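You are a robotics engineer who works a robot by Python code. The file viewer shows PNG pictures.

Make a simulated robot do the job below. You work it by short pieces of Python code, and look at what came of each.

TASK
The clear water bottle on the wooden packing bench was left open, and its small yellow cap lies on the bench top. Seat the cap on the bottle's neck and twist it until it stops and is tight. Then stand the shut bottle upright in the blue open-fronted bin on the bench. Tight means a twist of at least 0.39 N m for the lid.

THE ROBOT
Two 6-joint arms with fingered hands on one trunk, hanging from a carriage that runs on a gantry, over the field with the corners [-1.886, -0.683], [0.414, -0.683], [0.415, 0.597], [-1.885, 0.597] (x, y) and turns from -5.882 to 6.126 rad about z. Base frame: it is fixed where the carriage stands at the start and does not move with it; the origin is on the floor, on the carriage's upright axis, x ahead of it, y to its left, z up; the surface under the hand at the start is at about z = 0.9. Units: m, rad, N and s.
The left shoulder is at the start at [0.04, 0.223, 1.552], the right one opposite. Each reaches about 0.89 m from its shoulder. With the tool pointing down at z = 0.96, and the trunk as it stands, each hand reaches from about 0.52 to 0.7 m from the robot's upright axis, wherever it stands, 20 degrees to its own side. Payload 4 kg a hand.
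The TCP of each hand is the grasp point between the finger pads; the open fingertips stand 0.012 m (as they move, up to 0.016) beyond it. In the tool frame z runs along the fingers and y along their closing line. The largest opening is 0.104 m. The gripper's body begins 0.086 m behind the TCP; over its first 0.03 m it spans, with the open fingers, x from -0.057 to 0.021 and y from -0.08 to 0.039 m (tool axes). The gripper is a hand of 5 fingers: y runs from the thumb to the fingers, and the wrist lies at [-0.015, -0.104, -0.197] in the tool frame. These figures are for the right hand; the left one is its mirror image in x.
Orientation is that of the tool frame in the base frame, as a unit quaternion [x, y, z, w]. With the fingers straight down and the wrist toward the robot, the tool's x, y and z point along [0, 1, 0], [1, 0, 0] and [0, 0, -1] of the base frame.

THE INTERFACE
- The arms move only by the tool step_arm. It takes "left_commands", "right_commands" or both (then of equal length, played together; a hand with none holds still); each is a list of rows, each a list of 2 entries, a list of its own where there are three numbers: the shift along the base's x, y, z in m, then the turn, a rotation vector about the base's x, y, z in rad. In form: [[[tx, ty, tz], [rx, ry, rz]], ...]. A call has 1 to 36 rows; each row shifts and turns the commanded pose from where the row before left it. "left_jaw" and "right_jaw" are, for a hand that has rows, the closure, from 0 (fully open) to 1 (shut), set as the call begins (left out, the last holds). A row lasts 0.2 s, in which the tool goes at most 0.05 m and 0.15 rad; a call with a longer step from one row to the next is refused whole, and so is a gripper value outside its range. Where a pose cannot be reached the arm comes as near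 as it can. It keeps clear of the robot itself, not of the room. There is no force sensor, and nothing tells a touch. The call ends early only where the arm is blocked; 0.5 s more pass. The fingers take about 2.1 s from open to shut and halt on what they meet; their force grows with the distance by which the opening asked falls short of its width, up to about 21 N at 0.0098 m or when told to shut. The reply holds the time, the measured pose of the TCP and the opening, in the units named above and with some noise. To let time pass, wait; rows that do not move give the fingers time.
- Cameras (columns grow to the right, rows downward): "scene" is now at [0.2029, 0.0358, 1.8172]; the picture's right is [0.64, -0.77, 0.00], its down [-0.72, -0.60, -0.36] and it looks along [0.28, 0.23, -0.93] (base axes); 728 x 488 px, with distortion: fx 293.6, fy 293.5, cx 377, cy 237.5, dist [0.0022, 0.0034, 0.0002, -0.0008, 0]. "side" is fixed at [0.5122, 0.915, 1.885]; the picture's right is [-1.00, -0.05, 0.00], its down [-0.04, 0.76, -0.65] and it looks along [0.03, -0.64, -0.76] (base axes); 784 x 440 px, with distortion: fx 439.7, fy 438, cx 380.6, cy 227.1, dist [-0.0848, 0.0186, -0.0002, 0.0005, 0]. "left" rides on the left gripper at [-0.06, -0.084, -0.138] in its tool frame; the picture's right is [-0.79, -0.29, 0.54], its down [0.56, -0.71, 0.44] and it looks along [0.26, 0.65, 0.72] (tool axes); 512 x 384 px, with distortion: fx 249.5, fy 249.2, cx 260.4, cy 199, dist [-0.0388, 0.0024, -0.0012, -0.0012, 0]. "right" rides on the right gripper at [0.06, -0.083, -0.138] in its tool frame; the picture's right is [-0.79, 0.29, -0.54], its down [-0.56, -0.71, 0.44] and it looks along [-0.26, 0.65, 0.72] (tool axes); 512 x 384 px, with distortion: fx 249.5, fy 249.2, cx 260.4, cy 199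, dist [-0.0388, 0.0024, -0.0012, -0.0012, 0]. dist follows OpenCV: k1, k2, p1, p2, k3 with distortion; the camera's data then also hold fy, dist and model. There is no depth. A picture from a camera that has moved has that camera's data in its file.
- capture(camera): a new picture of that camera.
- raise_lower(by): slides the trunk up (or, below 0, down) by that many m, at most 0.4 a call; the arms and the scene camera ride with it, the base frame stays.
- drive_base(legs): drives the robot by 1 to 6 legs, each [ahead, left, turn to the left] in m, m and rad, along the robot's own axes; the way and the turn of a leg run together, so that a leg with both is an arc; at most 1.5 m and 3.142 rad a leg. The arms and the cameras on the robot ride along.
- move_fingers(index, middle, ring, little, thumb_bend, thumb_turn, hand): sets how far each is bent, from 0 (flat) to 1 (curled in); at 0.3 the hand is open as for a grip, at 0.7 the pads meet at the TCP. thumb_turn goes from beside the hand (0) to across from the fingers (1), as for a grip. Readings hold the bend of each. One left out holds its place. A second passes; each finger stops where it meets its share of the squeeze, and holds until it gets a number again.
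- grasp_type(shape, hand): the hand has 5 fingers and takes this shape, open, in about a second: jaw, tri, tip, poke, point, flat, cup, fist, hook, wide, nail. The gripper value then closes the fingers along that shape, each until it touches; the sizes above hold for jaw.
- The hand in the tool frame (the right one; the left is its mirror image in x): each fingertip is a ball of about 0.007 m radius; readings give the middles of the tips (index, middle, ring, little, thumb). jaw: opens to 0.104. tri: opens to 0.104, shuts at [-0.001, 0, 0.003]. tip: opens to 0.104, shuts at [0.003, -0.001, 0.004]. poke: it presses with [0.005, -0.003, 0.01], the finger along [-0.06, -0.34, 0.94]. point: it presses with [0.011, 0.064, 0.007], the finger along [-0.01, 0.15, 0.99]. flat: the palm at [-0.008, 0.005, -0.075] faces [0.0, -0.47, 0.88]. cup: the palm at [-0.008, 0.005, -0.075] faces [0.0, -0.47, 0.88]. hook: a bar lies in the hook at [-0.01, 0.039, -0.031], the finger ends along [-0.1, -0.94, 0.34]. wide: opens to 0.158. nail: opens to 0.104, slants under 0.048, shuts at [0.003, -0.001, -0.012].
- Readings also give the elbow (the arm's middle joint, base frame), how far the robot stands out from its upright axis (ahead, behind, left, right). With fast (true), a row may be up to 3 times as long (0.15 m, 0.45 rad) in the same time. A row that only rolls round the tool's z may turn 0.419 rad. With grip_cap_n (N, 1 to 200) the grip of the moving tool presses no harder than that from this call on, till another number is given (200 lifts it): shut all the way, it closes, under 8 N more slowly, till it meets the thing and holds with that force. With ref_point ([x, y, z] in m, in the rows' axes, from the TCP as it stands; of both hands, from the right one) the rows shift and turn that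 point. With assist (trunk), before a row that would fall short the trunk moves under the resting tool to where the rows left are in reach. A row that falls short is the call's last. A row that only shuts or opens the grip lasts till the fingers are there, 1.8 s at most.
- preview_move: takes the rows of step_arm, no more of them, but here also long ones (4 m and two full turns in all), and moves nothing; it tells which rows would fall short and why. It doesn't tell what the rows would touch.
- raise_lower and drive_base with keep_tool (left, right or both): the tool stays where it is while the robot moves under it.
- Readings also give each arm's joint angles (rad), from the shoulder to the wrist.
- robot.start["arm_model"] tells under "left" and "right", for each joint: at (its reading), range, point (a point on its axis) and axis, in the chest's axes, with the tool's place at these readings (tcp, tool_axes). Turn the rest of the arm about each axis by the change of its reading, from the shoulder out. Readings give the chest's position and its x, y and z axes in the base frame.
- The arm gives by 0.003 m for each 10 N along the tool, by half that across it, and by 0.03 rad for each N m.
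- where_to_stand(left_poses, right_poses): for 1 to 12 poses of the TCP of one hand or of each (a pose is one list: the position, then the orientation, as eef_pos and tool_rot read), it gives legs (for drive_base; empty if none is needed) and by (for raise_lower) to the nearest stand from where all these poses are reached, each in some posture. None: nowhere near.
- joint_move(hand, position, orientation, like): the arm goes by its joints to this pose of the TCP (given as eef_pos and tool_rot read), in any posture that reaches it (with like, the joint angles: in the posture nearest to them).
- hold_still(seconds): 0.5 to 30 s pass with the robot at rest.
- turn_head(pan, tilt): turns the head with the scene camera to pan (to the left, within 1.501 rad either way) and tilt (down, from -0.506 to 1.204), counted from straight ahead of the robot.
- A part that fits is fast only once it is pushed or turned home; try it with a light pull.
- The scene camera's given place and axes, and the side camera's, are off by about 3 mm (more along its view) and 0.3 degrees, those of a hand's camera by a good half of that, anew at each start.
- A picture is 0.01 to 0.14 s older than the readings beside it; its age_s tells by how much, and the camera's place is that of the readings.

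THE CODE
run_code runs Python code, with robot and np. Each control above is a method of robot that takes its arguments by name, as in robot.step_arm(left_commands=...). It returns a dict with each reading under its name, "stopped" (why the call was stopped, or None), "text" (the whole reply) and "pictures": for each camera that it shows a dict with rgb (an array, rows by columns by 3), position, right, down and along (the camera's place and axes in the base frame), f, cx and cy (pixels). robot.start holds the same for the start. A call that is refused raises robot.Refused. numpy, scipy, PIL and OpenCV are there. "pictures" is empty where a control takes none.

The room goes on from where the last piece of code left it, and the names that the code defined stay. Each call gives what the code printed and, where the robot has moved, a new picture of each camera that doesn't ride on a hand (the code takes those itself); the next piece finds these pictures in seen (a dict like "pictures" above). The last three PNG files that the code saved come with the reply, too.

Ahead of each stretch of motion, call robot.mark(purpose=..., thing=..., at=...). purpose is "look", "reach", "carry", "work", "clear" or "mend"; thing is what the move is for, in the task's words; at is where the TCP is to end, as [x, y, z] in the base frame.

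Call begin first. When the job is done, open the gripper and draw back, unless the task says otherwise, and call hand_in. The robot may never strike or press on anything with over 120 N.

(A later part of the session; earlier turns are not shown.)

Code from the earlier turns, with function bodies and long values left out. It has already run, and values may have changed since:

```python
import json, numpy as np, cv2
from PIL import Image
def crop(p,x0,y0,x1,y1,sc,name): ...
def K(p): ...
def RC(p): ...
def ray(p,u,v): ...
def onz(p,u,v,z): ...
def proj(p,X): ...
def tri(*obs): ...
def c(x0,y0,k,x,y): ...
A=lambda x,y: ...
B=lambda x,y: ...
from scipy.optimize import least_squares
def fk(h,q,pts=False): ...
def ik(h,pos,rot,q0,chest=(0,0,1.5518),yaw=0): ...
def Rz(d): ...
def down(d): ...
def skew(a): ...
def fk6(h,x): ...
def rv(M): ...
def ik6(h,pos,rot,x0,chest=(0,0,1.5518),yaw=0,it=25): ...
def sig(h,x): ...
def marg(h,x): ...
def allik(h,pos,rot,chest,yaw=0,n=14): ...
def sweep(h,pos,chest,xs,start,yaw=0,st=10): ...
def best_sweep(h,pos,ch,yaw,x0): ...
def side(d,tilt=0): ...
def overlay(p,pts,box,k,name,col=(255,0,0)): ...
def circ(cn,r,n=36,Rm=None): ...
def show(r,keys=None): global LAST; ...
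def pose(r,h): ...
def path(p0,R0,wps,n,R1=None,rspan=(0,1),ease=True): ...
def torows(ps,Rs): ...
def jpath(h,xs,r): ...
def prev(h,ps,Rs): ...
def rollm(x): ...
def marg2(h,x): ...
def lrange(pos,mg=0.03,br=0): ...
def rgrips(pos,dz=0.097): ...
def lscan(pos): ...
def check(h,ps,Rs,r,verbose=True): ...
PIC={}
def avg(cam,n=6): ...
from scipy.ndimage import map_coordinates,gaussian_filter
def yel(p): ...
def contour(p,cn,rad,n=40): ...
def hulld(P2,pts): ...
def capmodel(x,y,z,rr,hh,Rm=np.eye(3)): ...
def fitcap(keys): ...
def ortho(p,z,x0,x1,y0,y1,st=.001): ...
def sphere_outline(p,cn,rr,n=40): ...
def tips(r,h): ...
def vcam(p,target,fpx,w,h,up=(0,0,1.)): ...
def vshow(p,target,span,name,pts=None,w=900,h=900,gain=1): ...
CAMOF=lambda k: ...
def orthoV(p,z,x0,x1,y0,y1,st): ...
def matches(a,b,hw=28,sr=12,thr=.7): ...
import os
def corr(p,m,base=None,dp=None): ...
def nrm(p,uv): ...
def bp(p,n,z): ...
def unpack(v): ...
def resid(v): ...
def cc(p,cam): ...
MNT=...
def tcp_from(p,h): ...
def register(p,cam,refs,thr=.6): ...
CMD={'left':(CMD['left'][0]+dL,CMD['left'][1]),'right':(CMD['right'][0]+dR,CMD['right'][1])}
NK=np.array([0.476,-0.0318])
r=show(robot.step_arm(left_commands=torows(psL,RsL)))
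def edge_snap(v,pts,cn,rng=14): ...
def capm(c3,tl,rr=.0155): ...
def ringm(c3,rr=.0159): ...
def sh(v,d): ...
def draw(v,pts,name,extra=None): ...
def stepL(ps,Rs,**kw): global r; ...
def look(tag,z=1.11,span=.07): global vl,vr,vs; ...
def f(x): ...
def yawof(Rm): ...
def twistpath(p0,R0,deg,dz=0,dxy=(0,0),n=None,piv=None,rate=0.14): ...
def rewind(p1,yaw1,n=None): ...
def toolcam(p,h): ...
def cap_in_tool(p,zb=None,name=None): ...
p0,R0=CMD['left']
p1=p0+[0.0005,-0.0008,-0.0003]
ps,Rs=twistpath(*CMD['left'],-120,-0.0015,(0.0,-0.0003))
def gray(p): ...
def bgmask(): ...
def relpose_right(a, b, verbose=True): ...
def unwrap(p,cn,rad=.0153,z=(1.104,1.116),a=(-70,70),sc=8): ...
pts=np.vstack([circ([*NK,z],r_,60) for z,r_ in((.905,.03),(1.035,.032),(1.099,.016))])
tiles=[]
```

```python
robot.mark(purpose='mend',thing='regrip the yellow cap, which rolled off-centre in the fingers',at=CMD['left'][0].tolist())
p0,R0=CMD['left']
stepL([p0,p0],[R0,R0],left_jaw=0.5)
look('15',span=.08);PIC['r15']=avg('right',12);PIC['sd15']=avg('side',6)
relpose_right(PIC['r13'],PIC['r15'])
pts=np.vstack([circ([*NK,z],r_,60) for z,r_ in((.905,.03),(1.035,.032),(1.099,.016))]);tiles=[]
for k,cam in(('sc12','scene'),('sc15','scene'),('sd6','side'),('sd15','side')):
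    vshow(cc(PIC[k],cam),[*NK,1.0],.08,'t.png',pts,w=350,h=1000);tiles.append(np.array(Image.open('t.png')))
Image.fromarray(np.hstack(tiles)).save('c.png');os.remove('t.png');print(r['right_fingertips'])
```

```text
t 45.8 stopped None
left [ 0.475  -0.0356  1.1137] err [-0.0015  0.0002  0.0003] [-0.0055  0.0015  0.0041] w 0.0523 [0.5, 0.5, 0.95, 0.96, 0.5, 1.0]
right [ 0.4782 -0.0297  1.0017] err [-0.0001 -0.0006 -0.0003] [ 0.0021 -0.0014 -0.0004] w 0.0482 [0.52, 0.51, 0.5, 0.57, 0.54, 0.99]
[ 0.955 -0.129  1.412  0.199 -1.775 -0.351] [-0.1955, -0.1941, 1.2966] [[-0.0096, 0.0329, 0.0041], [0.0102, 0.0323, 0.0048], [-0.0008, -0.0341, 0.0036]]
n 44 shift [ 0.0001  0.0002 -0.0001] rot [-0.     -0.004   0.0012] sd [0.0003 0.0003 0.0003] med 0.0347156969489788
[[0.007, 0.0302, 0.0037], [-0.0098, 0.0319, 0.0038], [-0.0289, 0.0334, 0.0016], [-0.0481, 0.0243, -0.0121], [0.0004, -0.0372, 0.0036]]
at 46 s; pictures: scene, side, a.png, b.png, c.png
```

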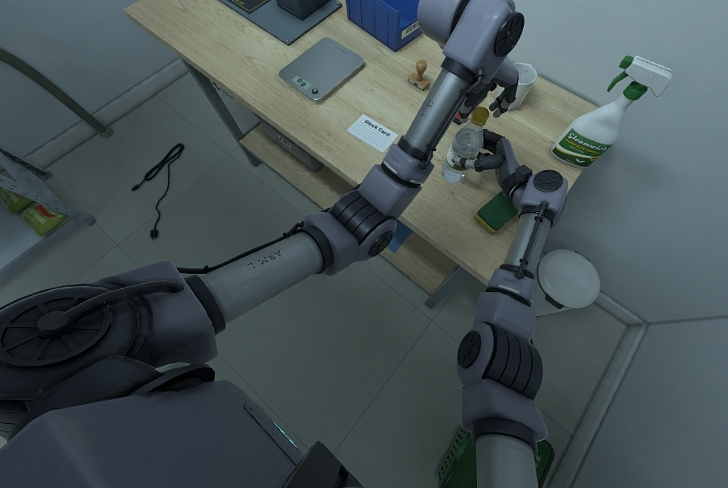

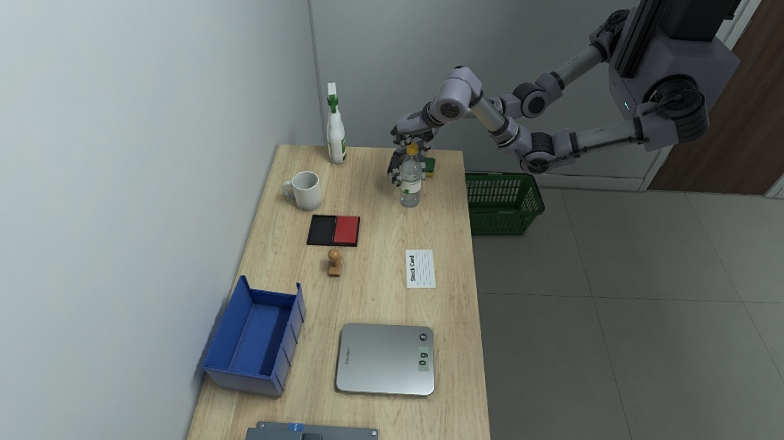

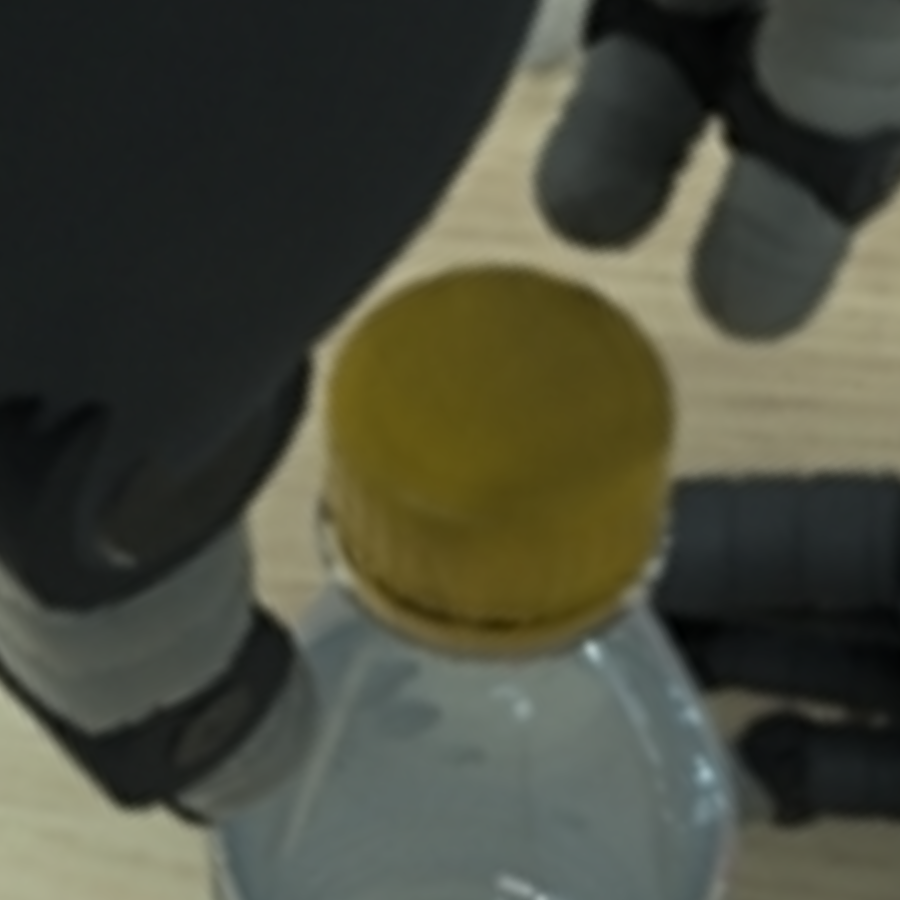

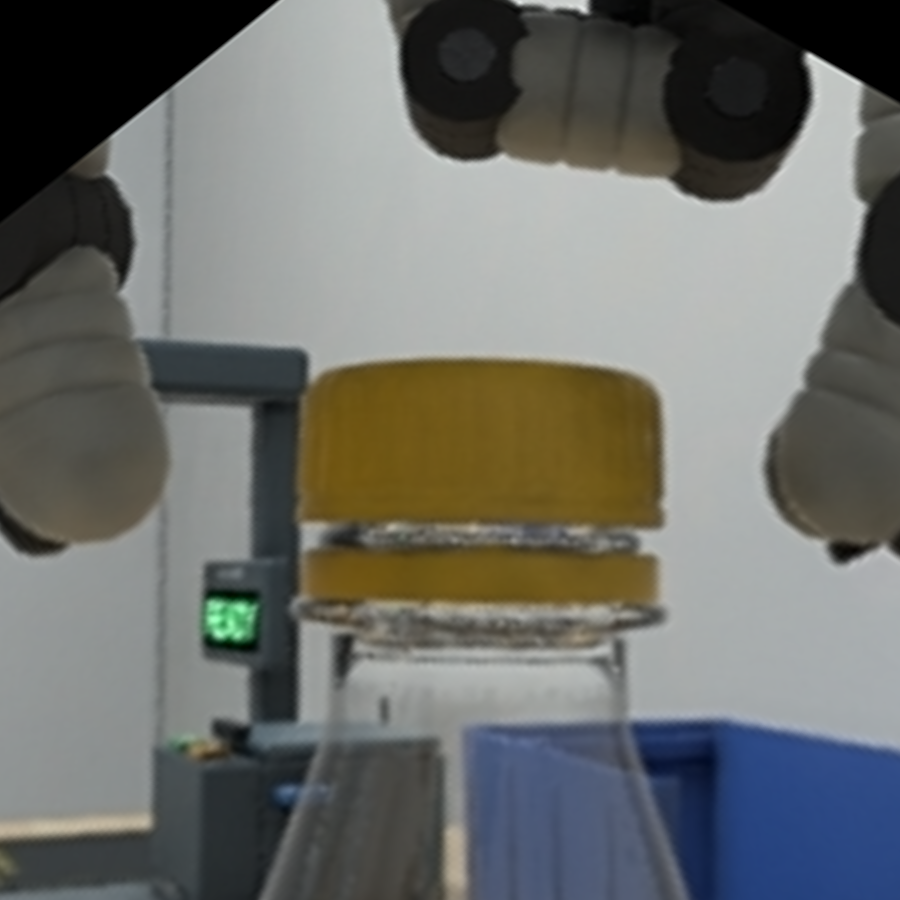

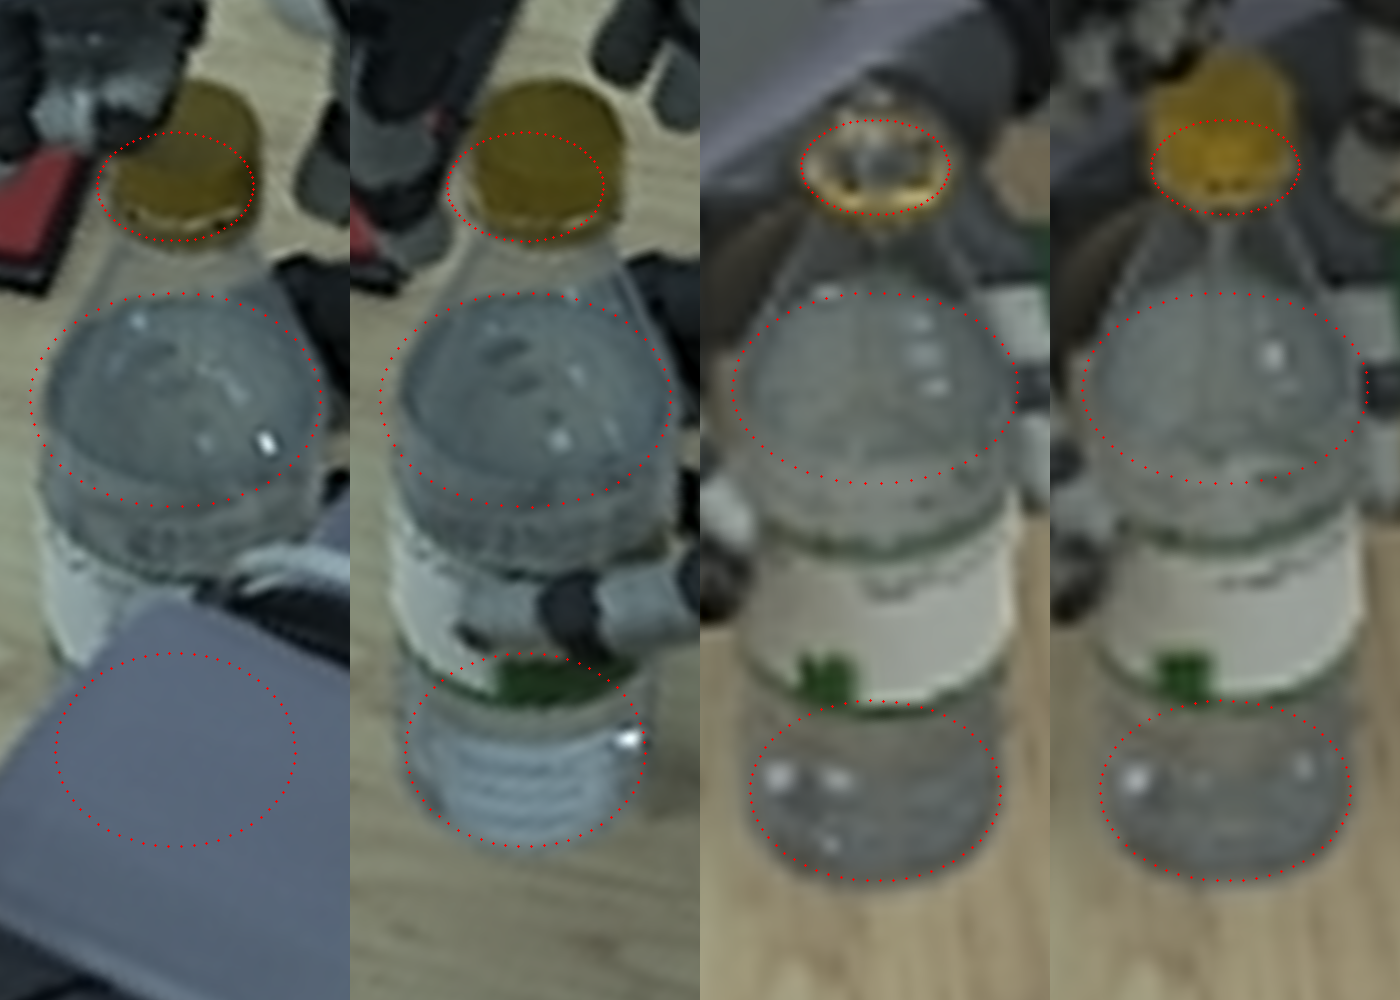

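```python
def capfit_tool(p,zb,x0=(0,-.002),name=None,angs=(-215,20)):
    q=toolcam(p,'left');v=vcam(q,[0,-.002,.003],3000,700,700,up=(0,0,-1.));Y=gaussian_filter(yel(v),2)
    def model(x):
        b=np.array([x[0],x[1],zb]);return np.vstack([circ(b,.0156,64),circ(b-[0,0,.0105],.0153,64),circ(b-[0,0,.0122],.014,64)])
    x=np.array(x0,float)
    for it in range(3):
        P2=proj(v,model(x));cn=proj(v,[x[0],x[1],zb-.009])[0];pts=[]
        for a in np.radians(np.arange(angs[0],angs[1],6)):
            d=np.array([np.cos(a),np.sin(a)]);t=np.arange(100,400.);k=np.argmax(hulld(P2,cn+t[:,None]*d)>0);pts.append(cn+t[k]*d)
        pts=edge_snap(v,pts,cn,rng=45 if it==0 else 25)
        o=least_squares(lambda x:hulld(proj(v,model(x)),pts),x,x_scale=1e-3,loss='soft_l1',f_scale=3);x=o.x
    if name: draw(v,model(x),name,pts)
    return x,np.sqrt(np.mean(o.fun**2))
print('9',capfit_tool(PIC['l9'],.0105,angs=(-130,20)),'10',capfit_tool(PIC['l10'],.0105,name='a.png',angs=(-150,20)),'12',capfit_tool(PIC['l12'],.009),'15',capfit_tool(PIC['l15'],.009,name='b.png'),capfit_tool(PIC['l15'],.0105))
vr=vshow(cc(PIC['r15'],'right'),[.477,-.036,1.108],.04,'t.png',w=1000,h=600);os.remove('t.png')
def ribs(v):
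    g=np.log(v['rgb'][...,:2].mean(2)+5);g=gaussian_filter(g,(25,2))-gaussian_filter(g,(25,25));return (128+g*2500).clip(0,255).astype(np.uint8)
v14=vcam(cc(PIC['r14'],'right'),[.472,-.044,1.108],vr['f'],1000,600)
Image.fromarray(np.vstack([ribs(vr),ribs(v14)])).save('c.png')
```

```text
9 (array([ 0.001 , -0.0029]), np.float64(8.178692202919034)) 10 (array([ 0.0007, -0.0023]), np.float64(3.5341393953055236)) 12 (array([-0.0005, -0.0048]), np.float64(7.412449031911214)) 15 (array([0.0012, 0.0004]), np.float64(6.583945082786869)) (array([0.0021, 0.0015]), np.float64(5.169157441996965))
at 46 s; pictures: a.png, b.png, c.png
```

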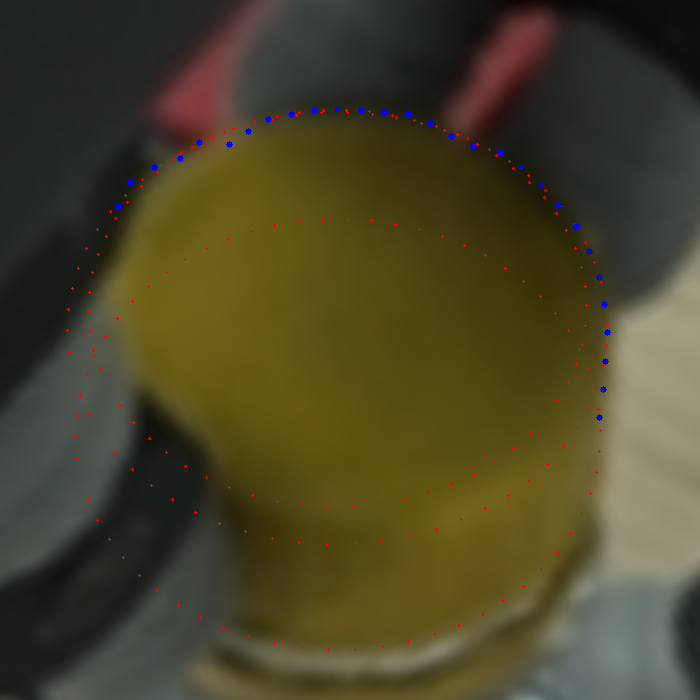

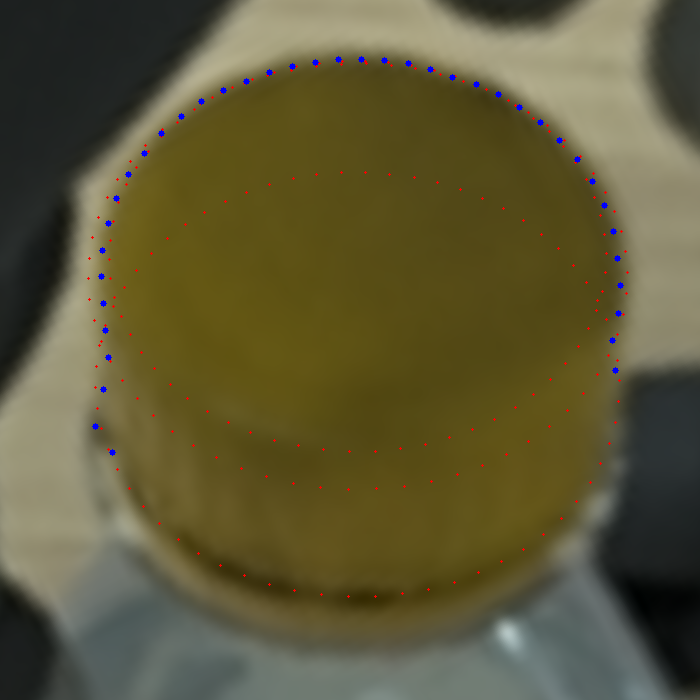

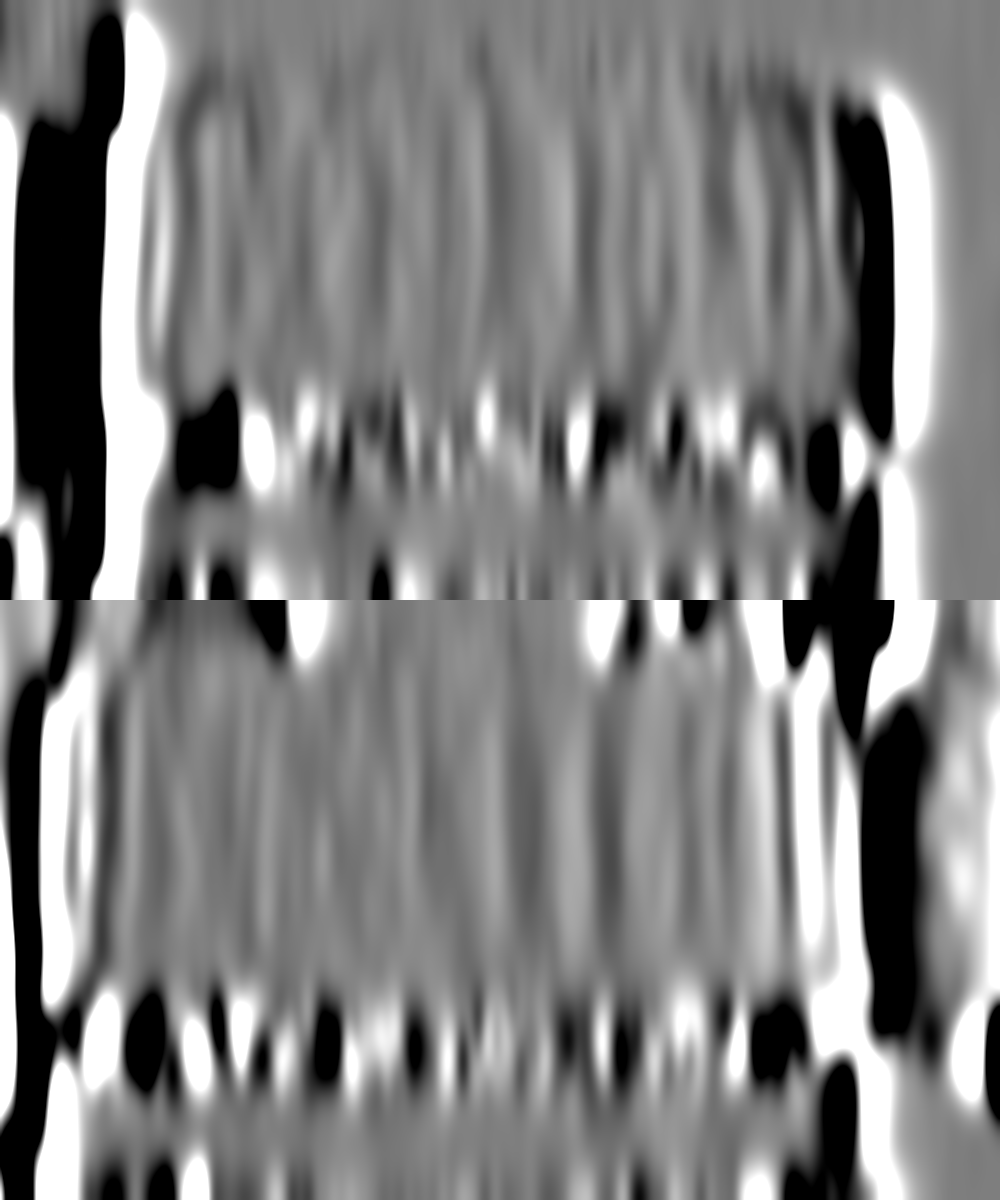

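```python
p0,R0=CMD['left'];p1=p0+[0.0014,-0.0028,0.0004]
robot.mark(purpose='mend',thing='regrip the yellow cap centred',at=p1.tolist())
stepL([p0,(p0+p1)/2,p1],[R0]*3,left_jaw=0.6)
look('16',span=.08)
print(capfit_tool(PIC['l16'],.0095,name='a.png',angs=(-185,20)))
```

```text
t 46.7 stopped None
left [ 0.4758 -0.0389  1.113 ] err [-0.0021 -0.0003 -0.0008] [-0.0055  0.0015  0.0041] w 0.0393 [0.55, 0.55, 0.95, 0.97, 0.55, 1.0]
right [ 0.4782 -0.0297  1.0018] err [-0.0001 -0.0006 -0.0002] [ 0.0021 -0.0014 -0.0004] w 0.0484 [0.52, 0.51, 0.5, 0.57, 0.53, 0.99]
[ 0.956 -0.136  1.403  0.194 -1.77  -0.349] [-0.1955, -0.1941, 1.2966] [[-0.0083, 0.0269, 0.0043], [0.0106, 0.0261, 0.0042], [-0.0003, -0.0259, 0.0028]]
(array([ 0.0034, -0.0017]), np.float64(10.938535392514261))
at 47 s; pictures: scene, side, b.png, c.png, a.png
```

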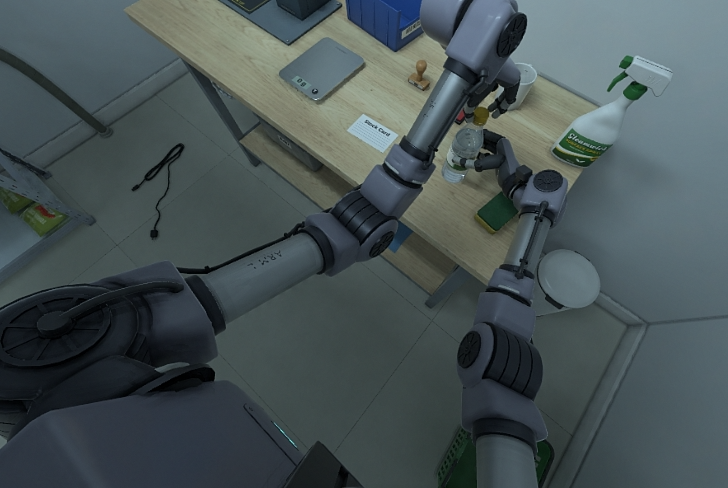

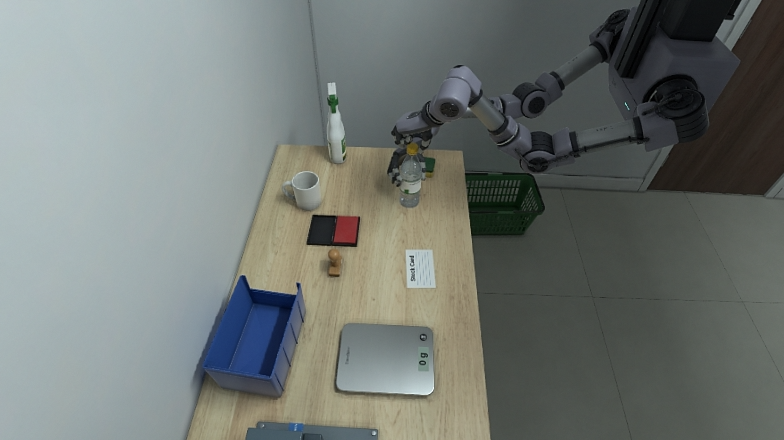

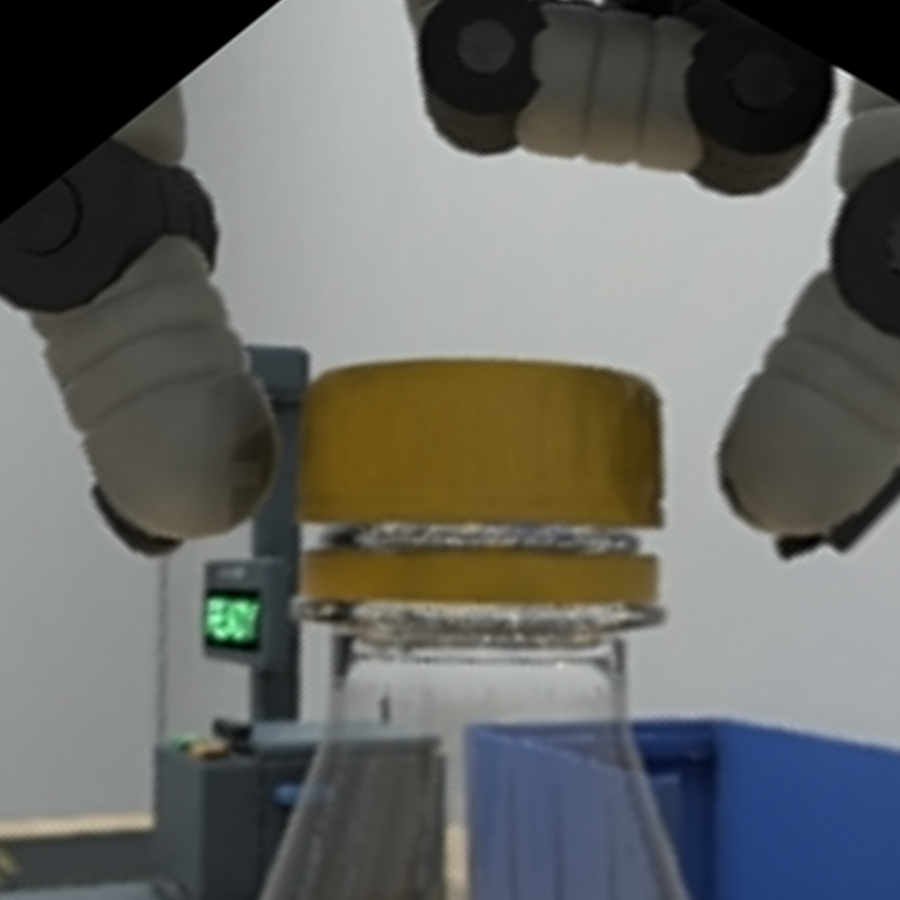

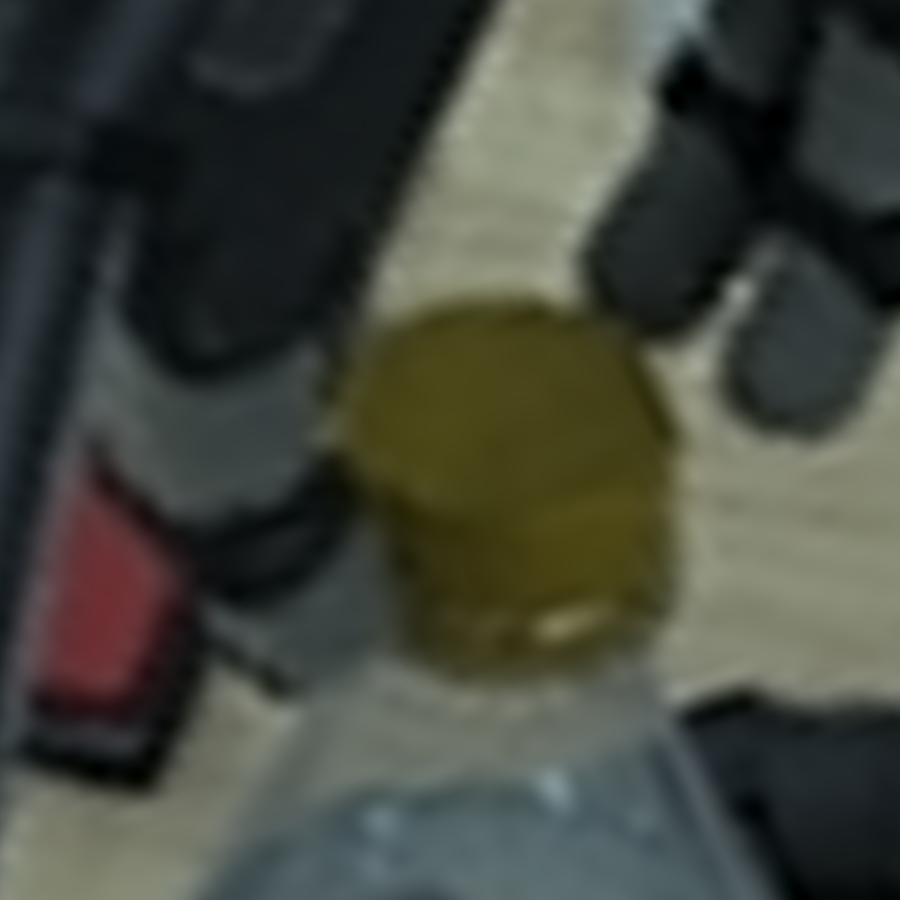

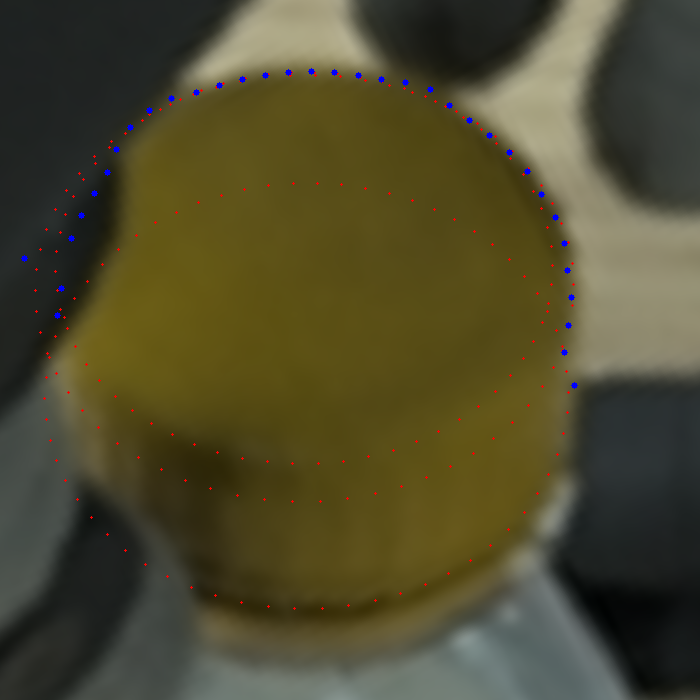

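```python
robot.mark(purpose='work',thing='twist the yellow cap tight',at=CMD['left'][0].tolist())
p0,R0=CMD['left']
stepL([p0,p0],[R0,R0],left_jaw=1)
PIC['r17']=avg('right',10);PIC['l17']=avg('left',6)
print('cap',capfit_tool(PIC['l17'],.0095,(0.003,-.002),angs=(-140,20)));relpose_right(PIC['r16'],PIC['r17'])
piv=np.array([0.003,-0.002,0.0095])
def tw(deg,tag,dxy=(0,0),dz=0):
    ps,Rs=twistpath(*CMD['left'],-deg,dz,dxy,n=max(2,int(round(deg/4))),piv=piv)
    stepL(ps,Rs);PIC['r'+tag]=avg('right',10);PIC['l'+tag]=avg('left',6)
    print('yaw',yawof(CMD['left'][1]),'cap',capfit_tool(PIC['l'+tag],.0095,(0.002,-.002),name='a.png',angs=(-140,20)))
    d=relpose_right(PIC['r17'],PIC['r'+tag]);print('torque ~',-d[5]/0.03)
    vshow(cc(PIC['r'+tag],'right'),[*NK,1.11],.07,'b.png');return d
tw(14,'18');
vshow(cc(PIC['r17'],'right'),[*NK,1.11],.07,'c.png');
```

```text
t 48.4 stopped None
left [ 0.4756 -0.0388  1.1129] err [-0.0023 -0.0002 -0.0009] [-0.0055  0.0015  0.0041] w 0.0229 [0.61, 0.61, 0.99, 1.0, 0.61, 1.0]
right [ 0.4784 -0.03    1.0019] err [ 0.0001 -0.0009 -0.0001] [-0.0001  0.0003 -0.0007] w 0.0484 [0.52, 0.51, 0.5, 0.58, 0.52, 1.0]
[ 0.956 -0.136  1.405  0.194 -1.77  -0.349] [-0.1955, -0.1941, 1.2966] [[-0.0077, 0.0192, 0.005], [0.01, 0.019, 0.0032], [0.0003, -0.0189, 0.0023]]
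cap (array([0.0037, 0.0005]), np.float64(8.022517118170018))
n 42 shift [ 0.0004 -0.0004  0.0004] rot [-0.0001  0.0028 -0.0006] sd [0.0003 0.0003 0.0003] med 0.03185352920016271
t 49.7 stopped None
left [ 0.4757 -0.0388  1.114 ] err [-0.0014 -0.0003  0.0002] [-0.0008  0.0018  0.005 ] w 0.0226 [0.61, 0.62, 1.0, 1.0, 0.61, 0.99]
right [ 0.4786 -0.0302  1.0019] err [ 0.0003 -0.0011 -0.0001] [ 0.0015 -0.0036 -0.0072] w 0.0485 [0.52, 0.51, 0.51, 0.58, 0.51, 1.0]
[ 0.998 -0.084  1.34   0.374 -1.813 -0.529] [-0.1954, -0.1942, 1.2966] [[-0.0077, 0.0192, 0.005], [0.0102, 0.0186, 0.0026], [-0.0041, -0.0196, 0.0029]]
yaw -45.0 cap (array([ 0.0029, -0.0001]), np.float64(8.263541528405266))
n 41 shift [-0.0005  0.      0.0001] rot [ 0.0001 -0.0012 -0.006 ] sd [0.0003 0.0003 0.0003] med 0.04397966246619944
torque ~ 0.2001050640146835
at 50 s; pictures: scene, side, a.png, b.png, c.png
```

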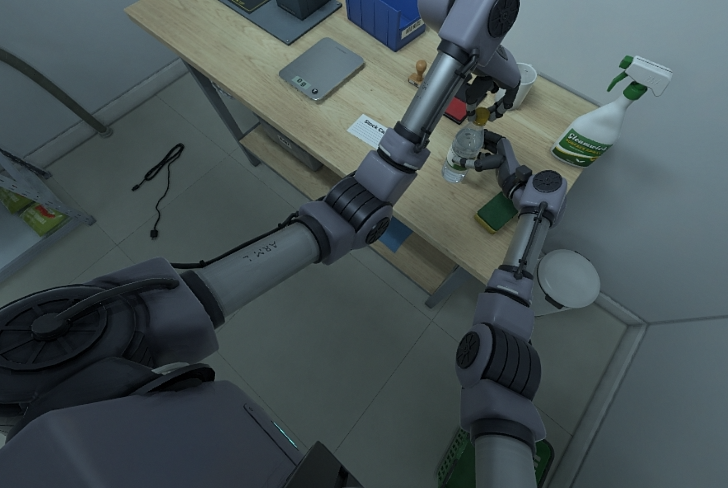

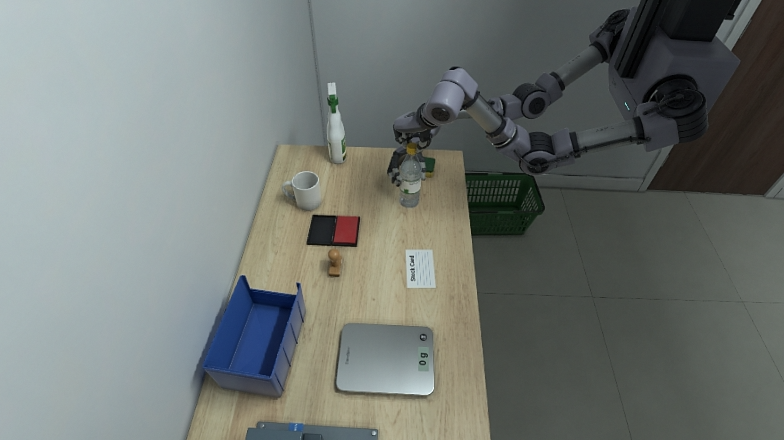

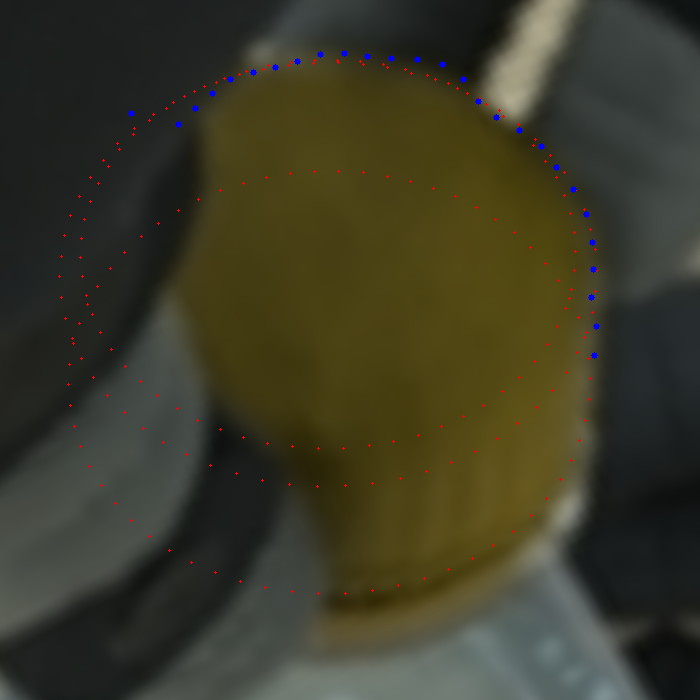

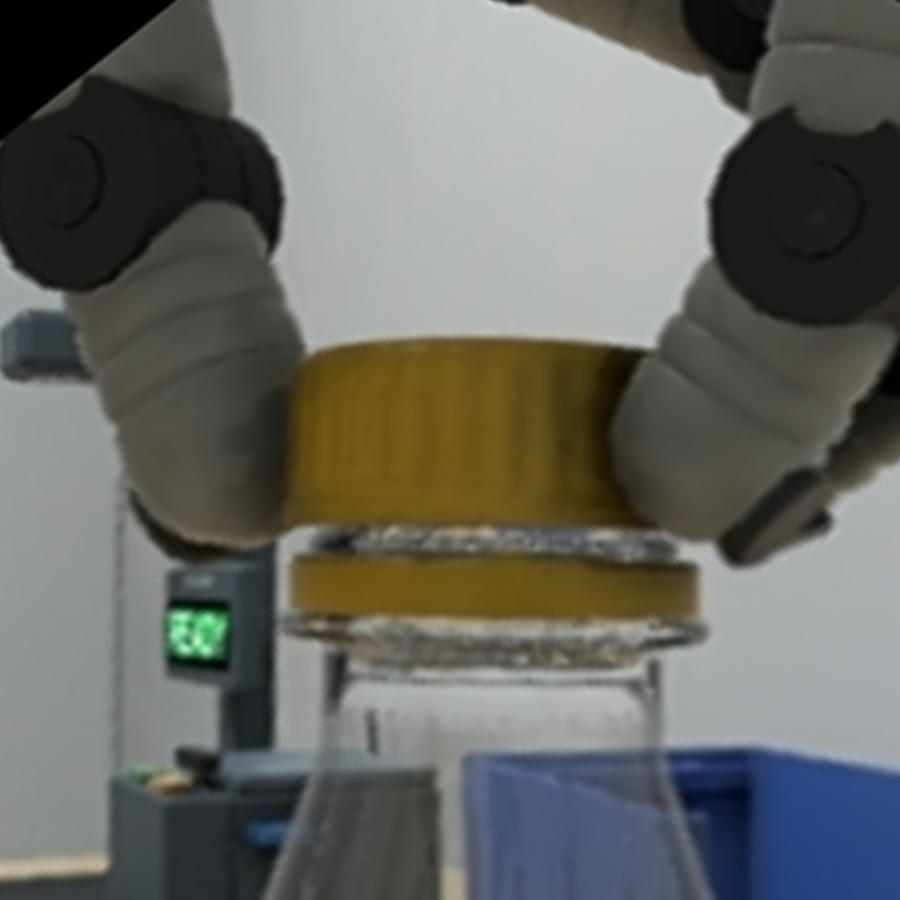

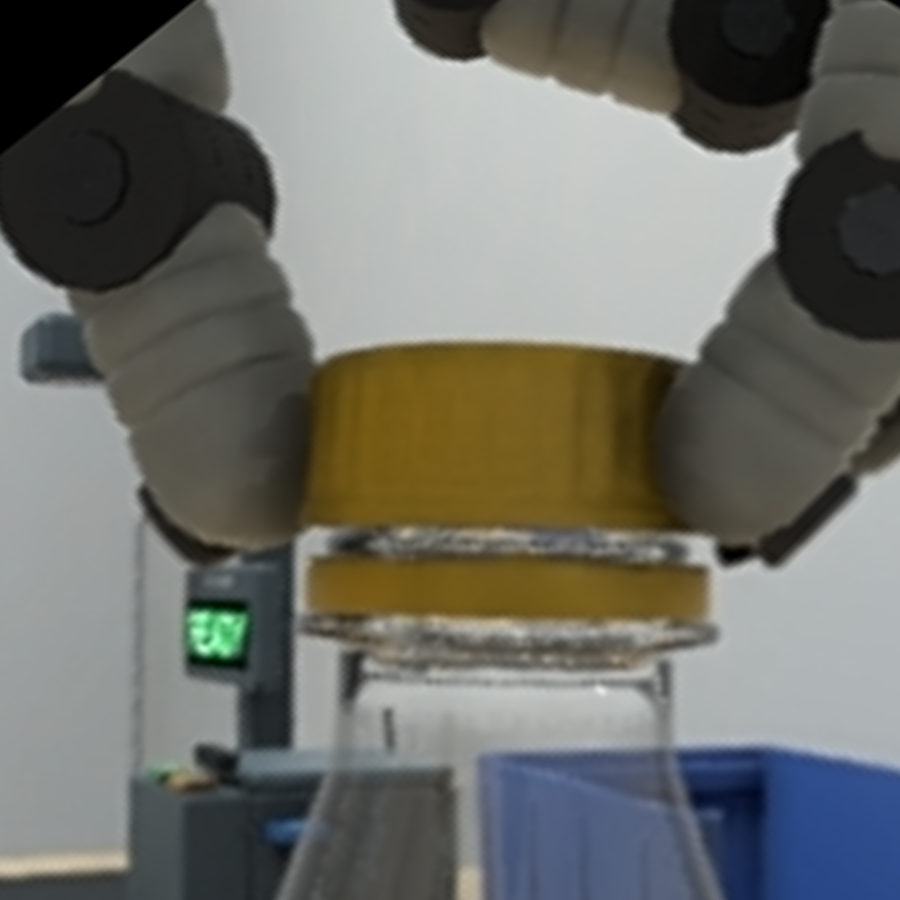

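```python
tw(12,'19');print(r['right_fingertips'])
Image.fromarray(np.hstack([PIC[k]['rgb'][190:320,200:330]*1.4 for k in('l17','l18','l19')]).clip(0,255).astype(np.uint8)).resize((1560,520),Image.BICUBIC).save('c.png')
```

```text
t 50.8 stopped None
left [ 0.4766 -0.0376  1.1144] err [0.0003 0.0007 0.0006] [0.     0.     0.0163] w 0.0226 [0.6, 0.62, 1.0, 1.0, 0.61, 0.99]
right [ 0.4773 -0.0307  1.0018] err [-0.001  -0.0016 -0.0002] [-0.0006 -0.0025 -0.0115] w 0.0499 [0.52, 0.51, 0.51, 0.58, 0.5, 1.0]
[ 1.049 -0.049  1.251  0.503 -1.85  -0.686] [-0.1954, -0.1942, 1.2966] [[-0.0067, 0.0199, 0.0042], [0.0102, 0.0186, 0.0026], [-0.0034, -0.0188, 0.0031]]
yaw -57.00000000000001 cap (array([0.0019, 0.0007]), np.float64(5.889234249797285))
n 41 shift [-0.0008  0.0004 -0.0001] rot [-0.0005 -0.0019 -0.0105] sd [0.0003 0.0003 0.0003] med 0.0394889631276385
torque ~ 0.3490303160078755
[[0.007, 0.0302, 0.0037], [-0.0095, 0.0308, 0.0036], [-0.0289, 0.0327, -0.0005], [-0.0479, 0.024, -0.0127], [-0.0003, -0.0371, 0.0027]]
at 51 s; pictures: scene, side, a.png, b.png, c.png
```

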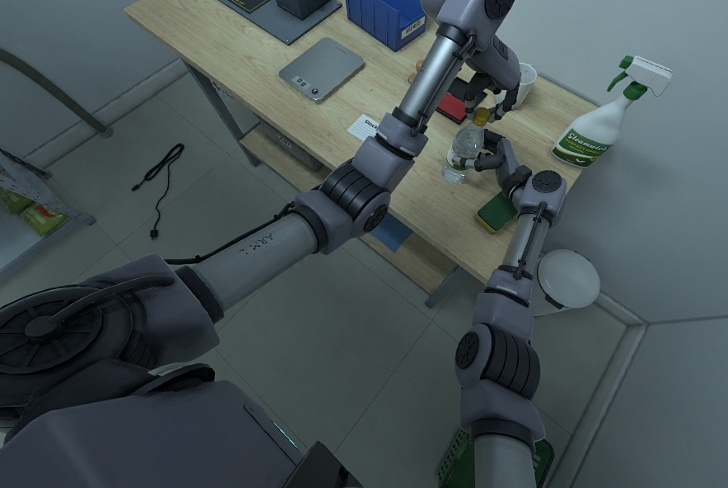

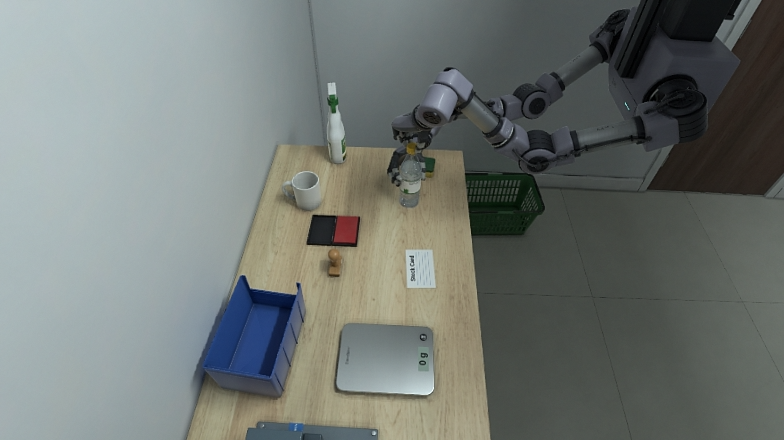

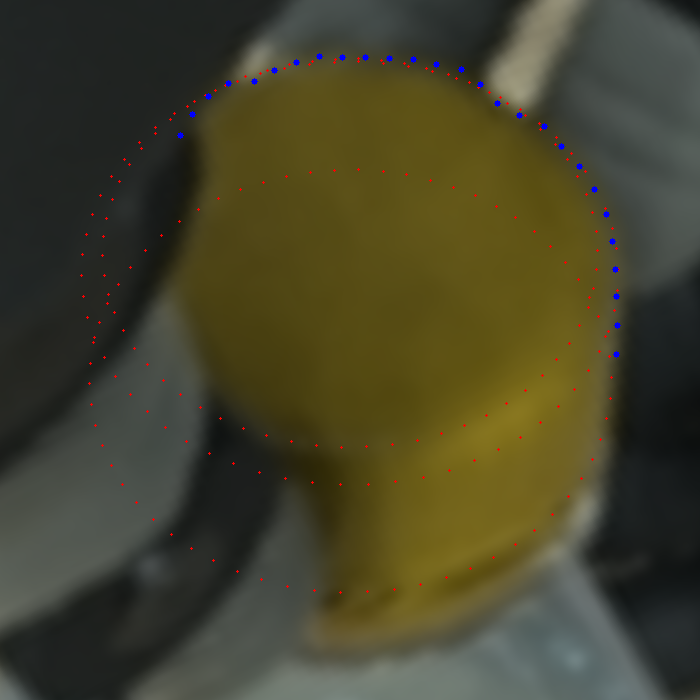

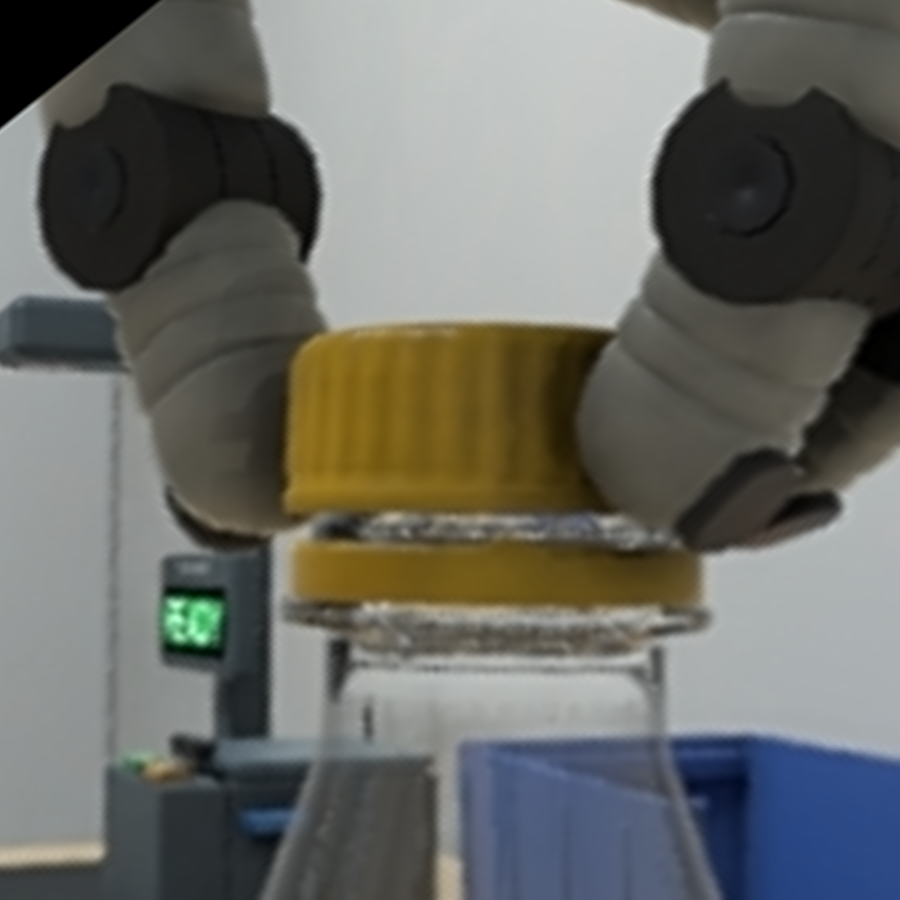

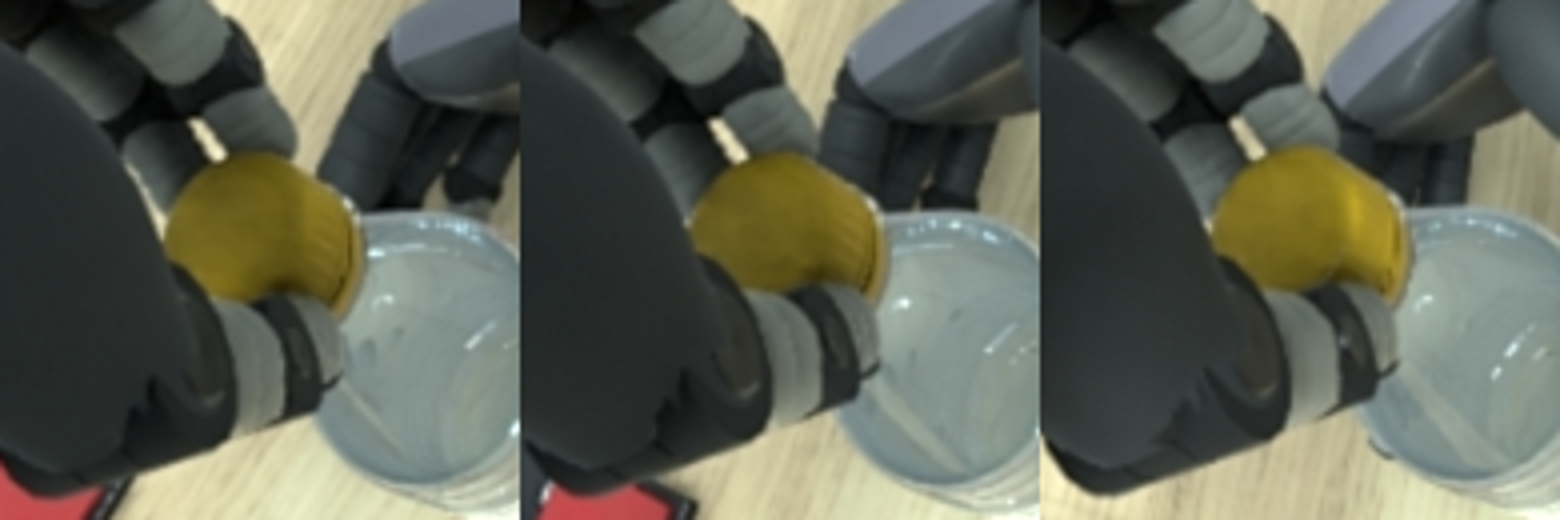

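```python
tw(12,'20');print(r['right_fingertips'])
Image.fromarray(np.hstack([PIC[k]['rgb'][190:320,200:330]*1.4 for k in('l18','l19','l20')]).clip(0,255).astype(np.uint8)).resize((1560,520),Image.BICUBIC).save('c.png')
```

```text
t 51.9 stopped None
left [ 0.475  -0.0385  1.1141] err [-0.0007 -0.0006  0.0003] [0.002  0.0004 0.02  ] w 0.0223 [0.6, 0.63, 1.0, 1.0, 0.61, 1.0]
right [ 0.4771 -0.0305  1.0018] err [-0.0012 -0.0014 -0.0002] [ 0.0004 -0.0045 -0.0181] w 0.0494 [0.53, 0.52, 0.51, 0.58, 0.5, 1.0]
[ 1.108 -0.026  1.138  0.606 -1.892 -0.86 ] [-0.1956, -0.1942, 1.2965] [[-0.0067, 0.0199, 0.0042], [0.0101, 0.0171, 0.0028], [-0.002, -0.0196, 0.0029]]
yaw -69.00000000000001 cap (array([0.0014, 0.0006]), np.float64(3.9095894602415546))
n 41 shift [-0.0018  0.0009 -0.0002] rot [-0.001  -0.005  -0.0149] sd [0.0003 0.0004 0.0003] med 0.04901762731131499
torque ~ 0.49735390765095233
[[0.0078, 0.0292, 0.0036], [-0.0095, 0.0308, 0.0036], [-0.0289, 0.0327, -0.0005], [-0.0479, 0.024, -0.0127], [-0.0003, -0.0371, 0.0027]]
at 52 s; pictures: scene, side, a.png, b.png, c.png
```

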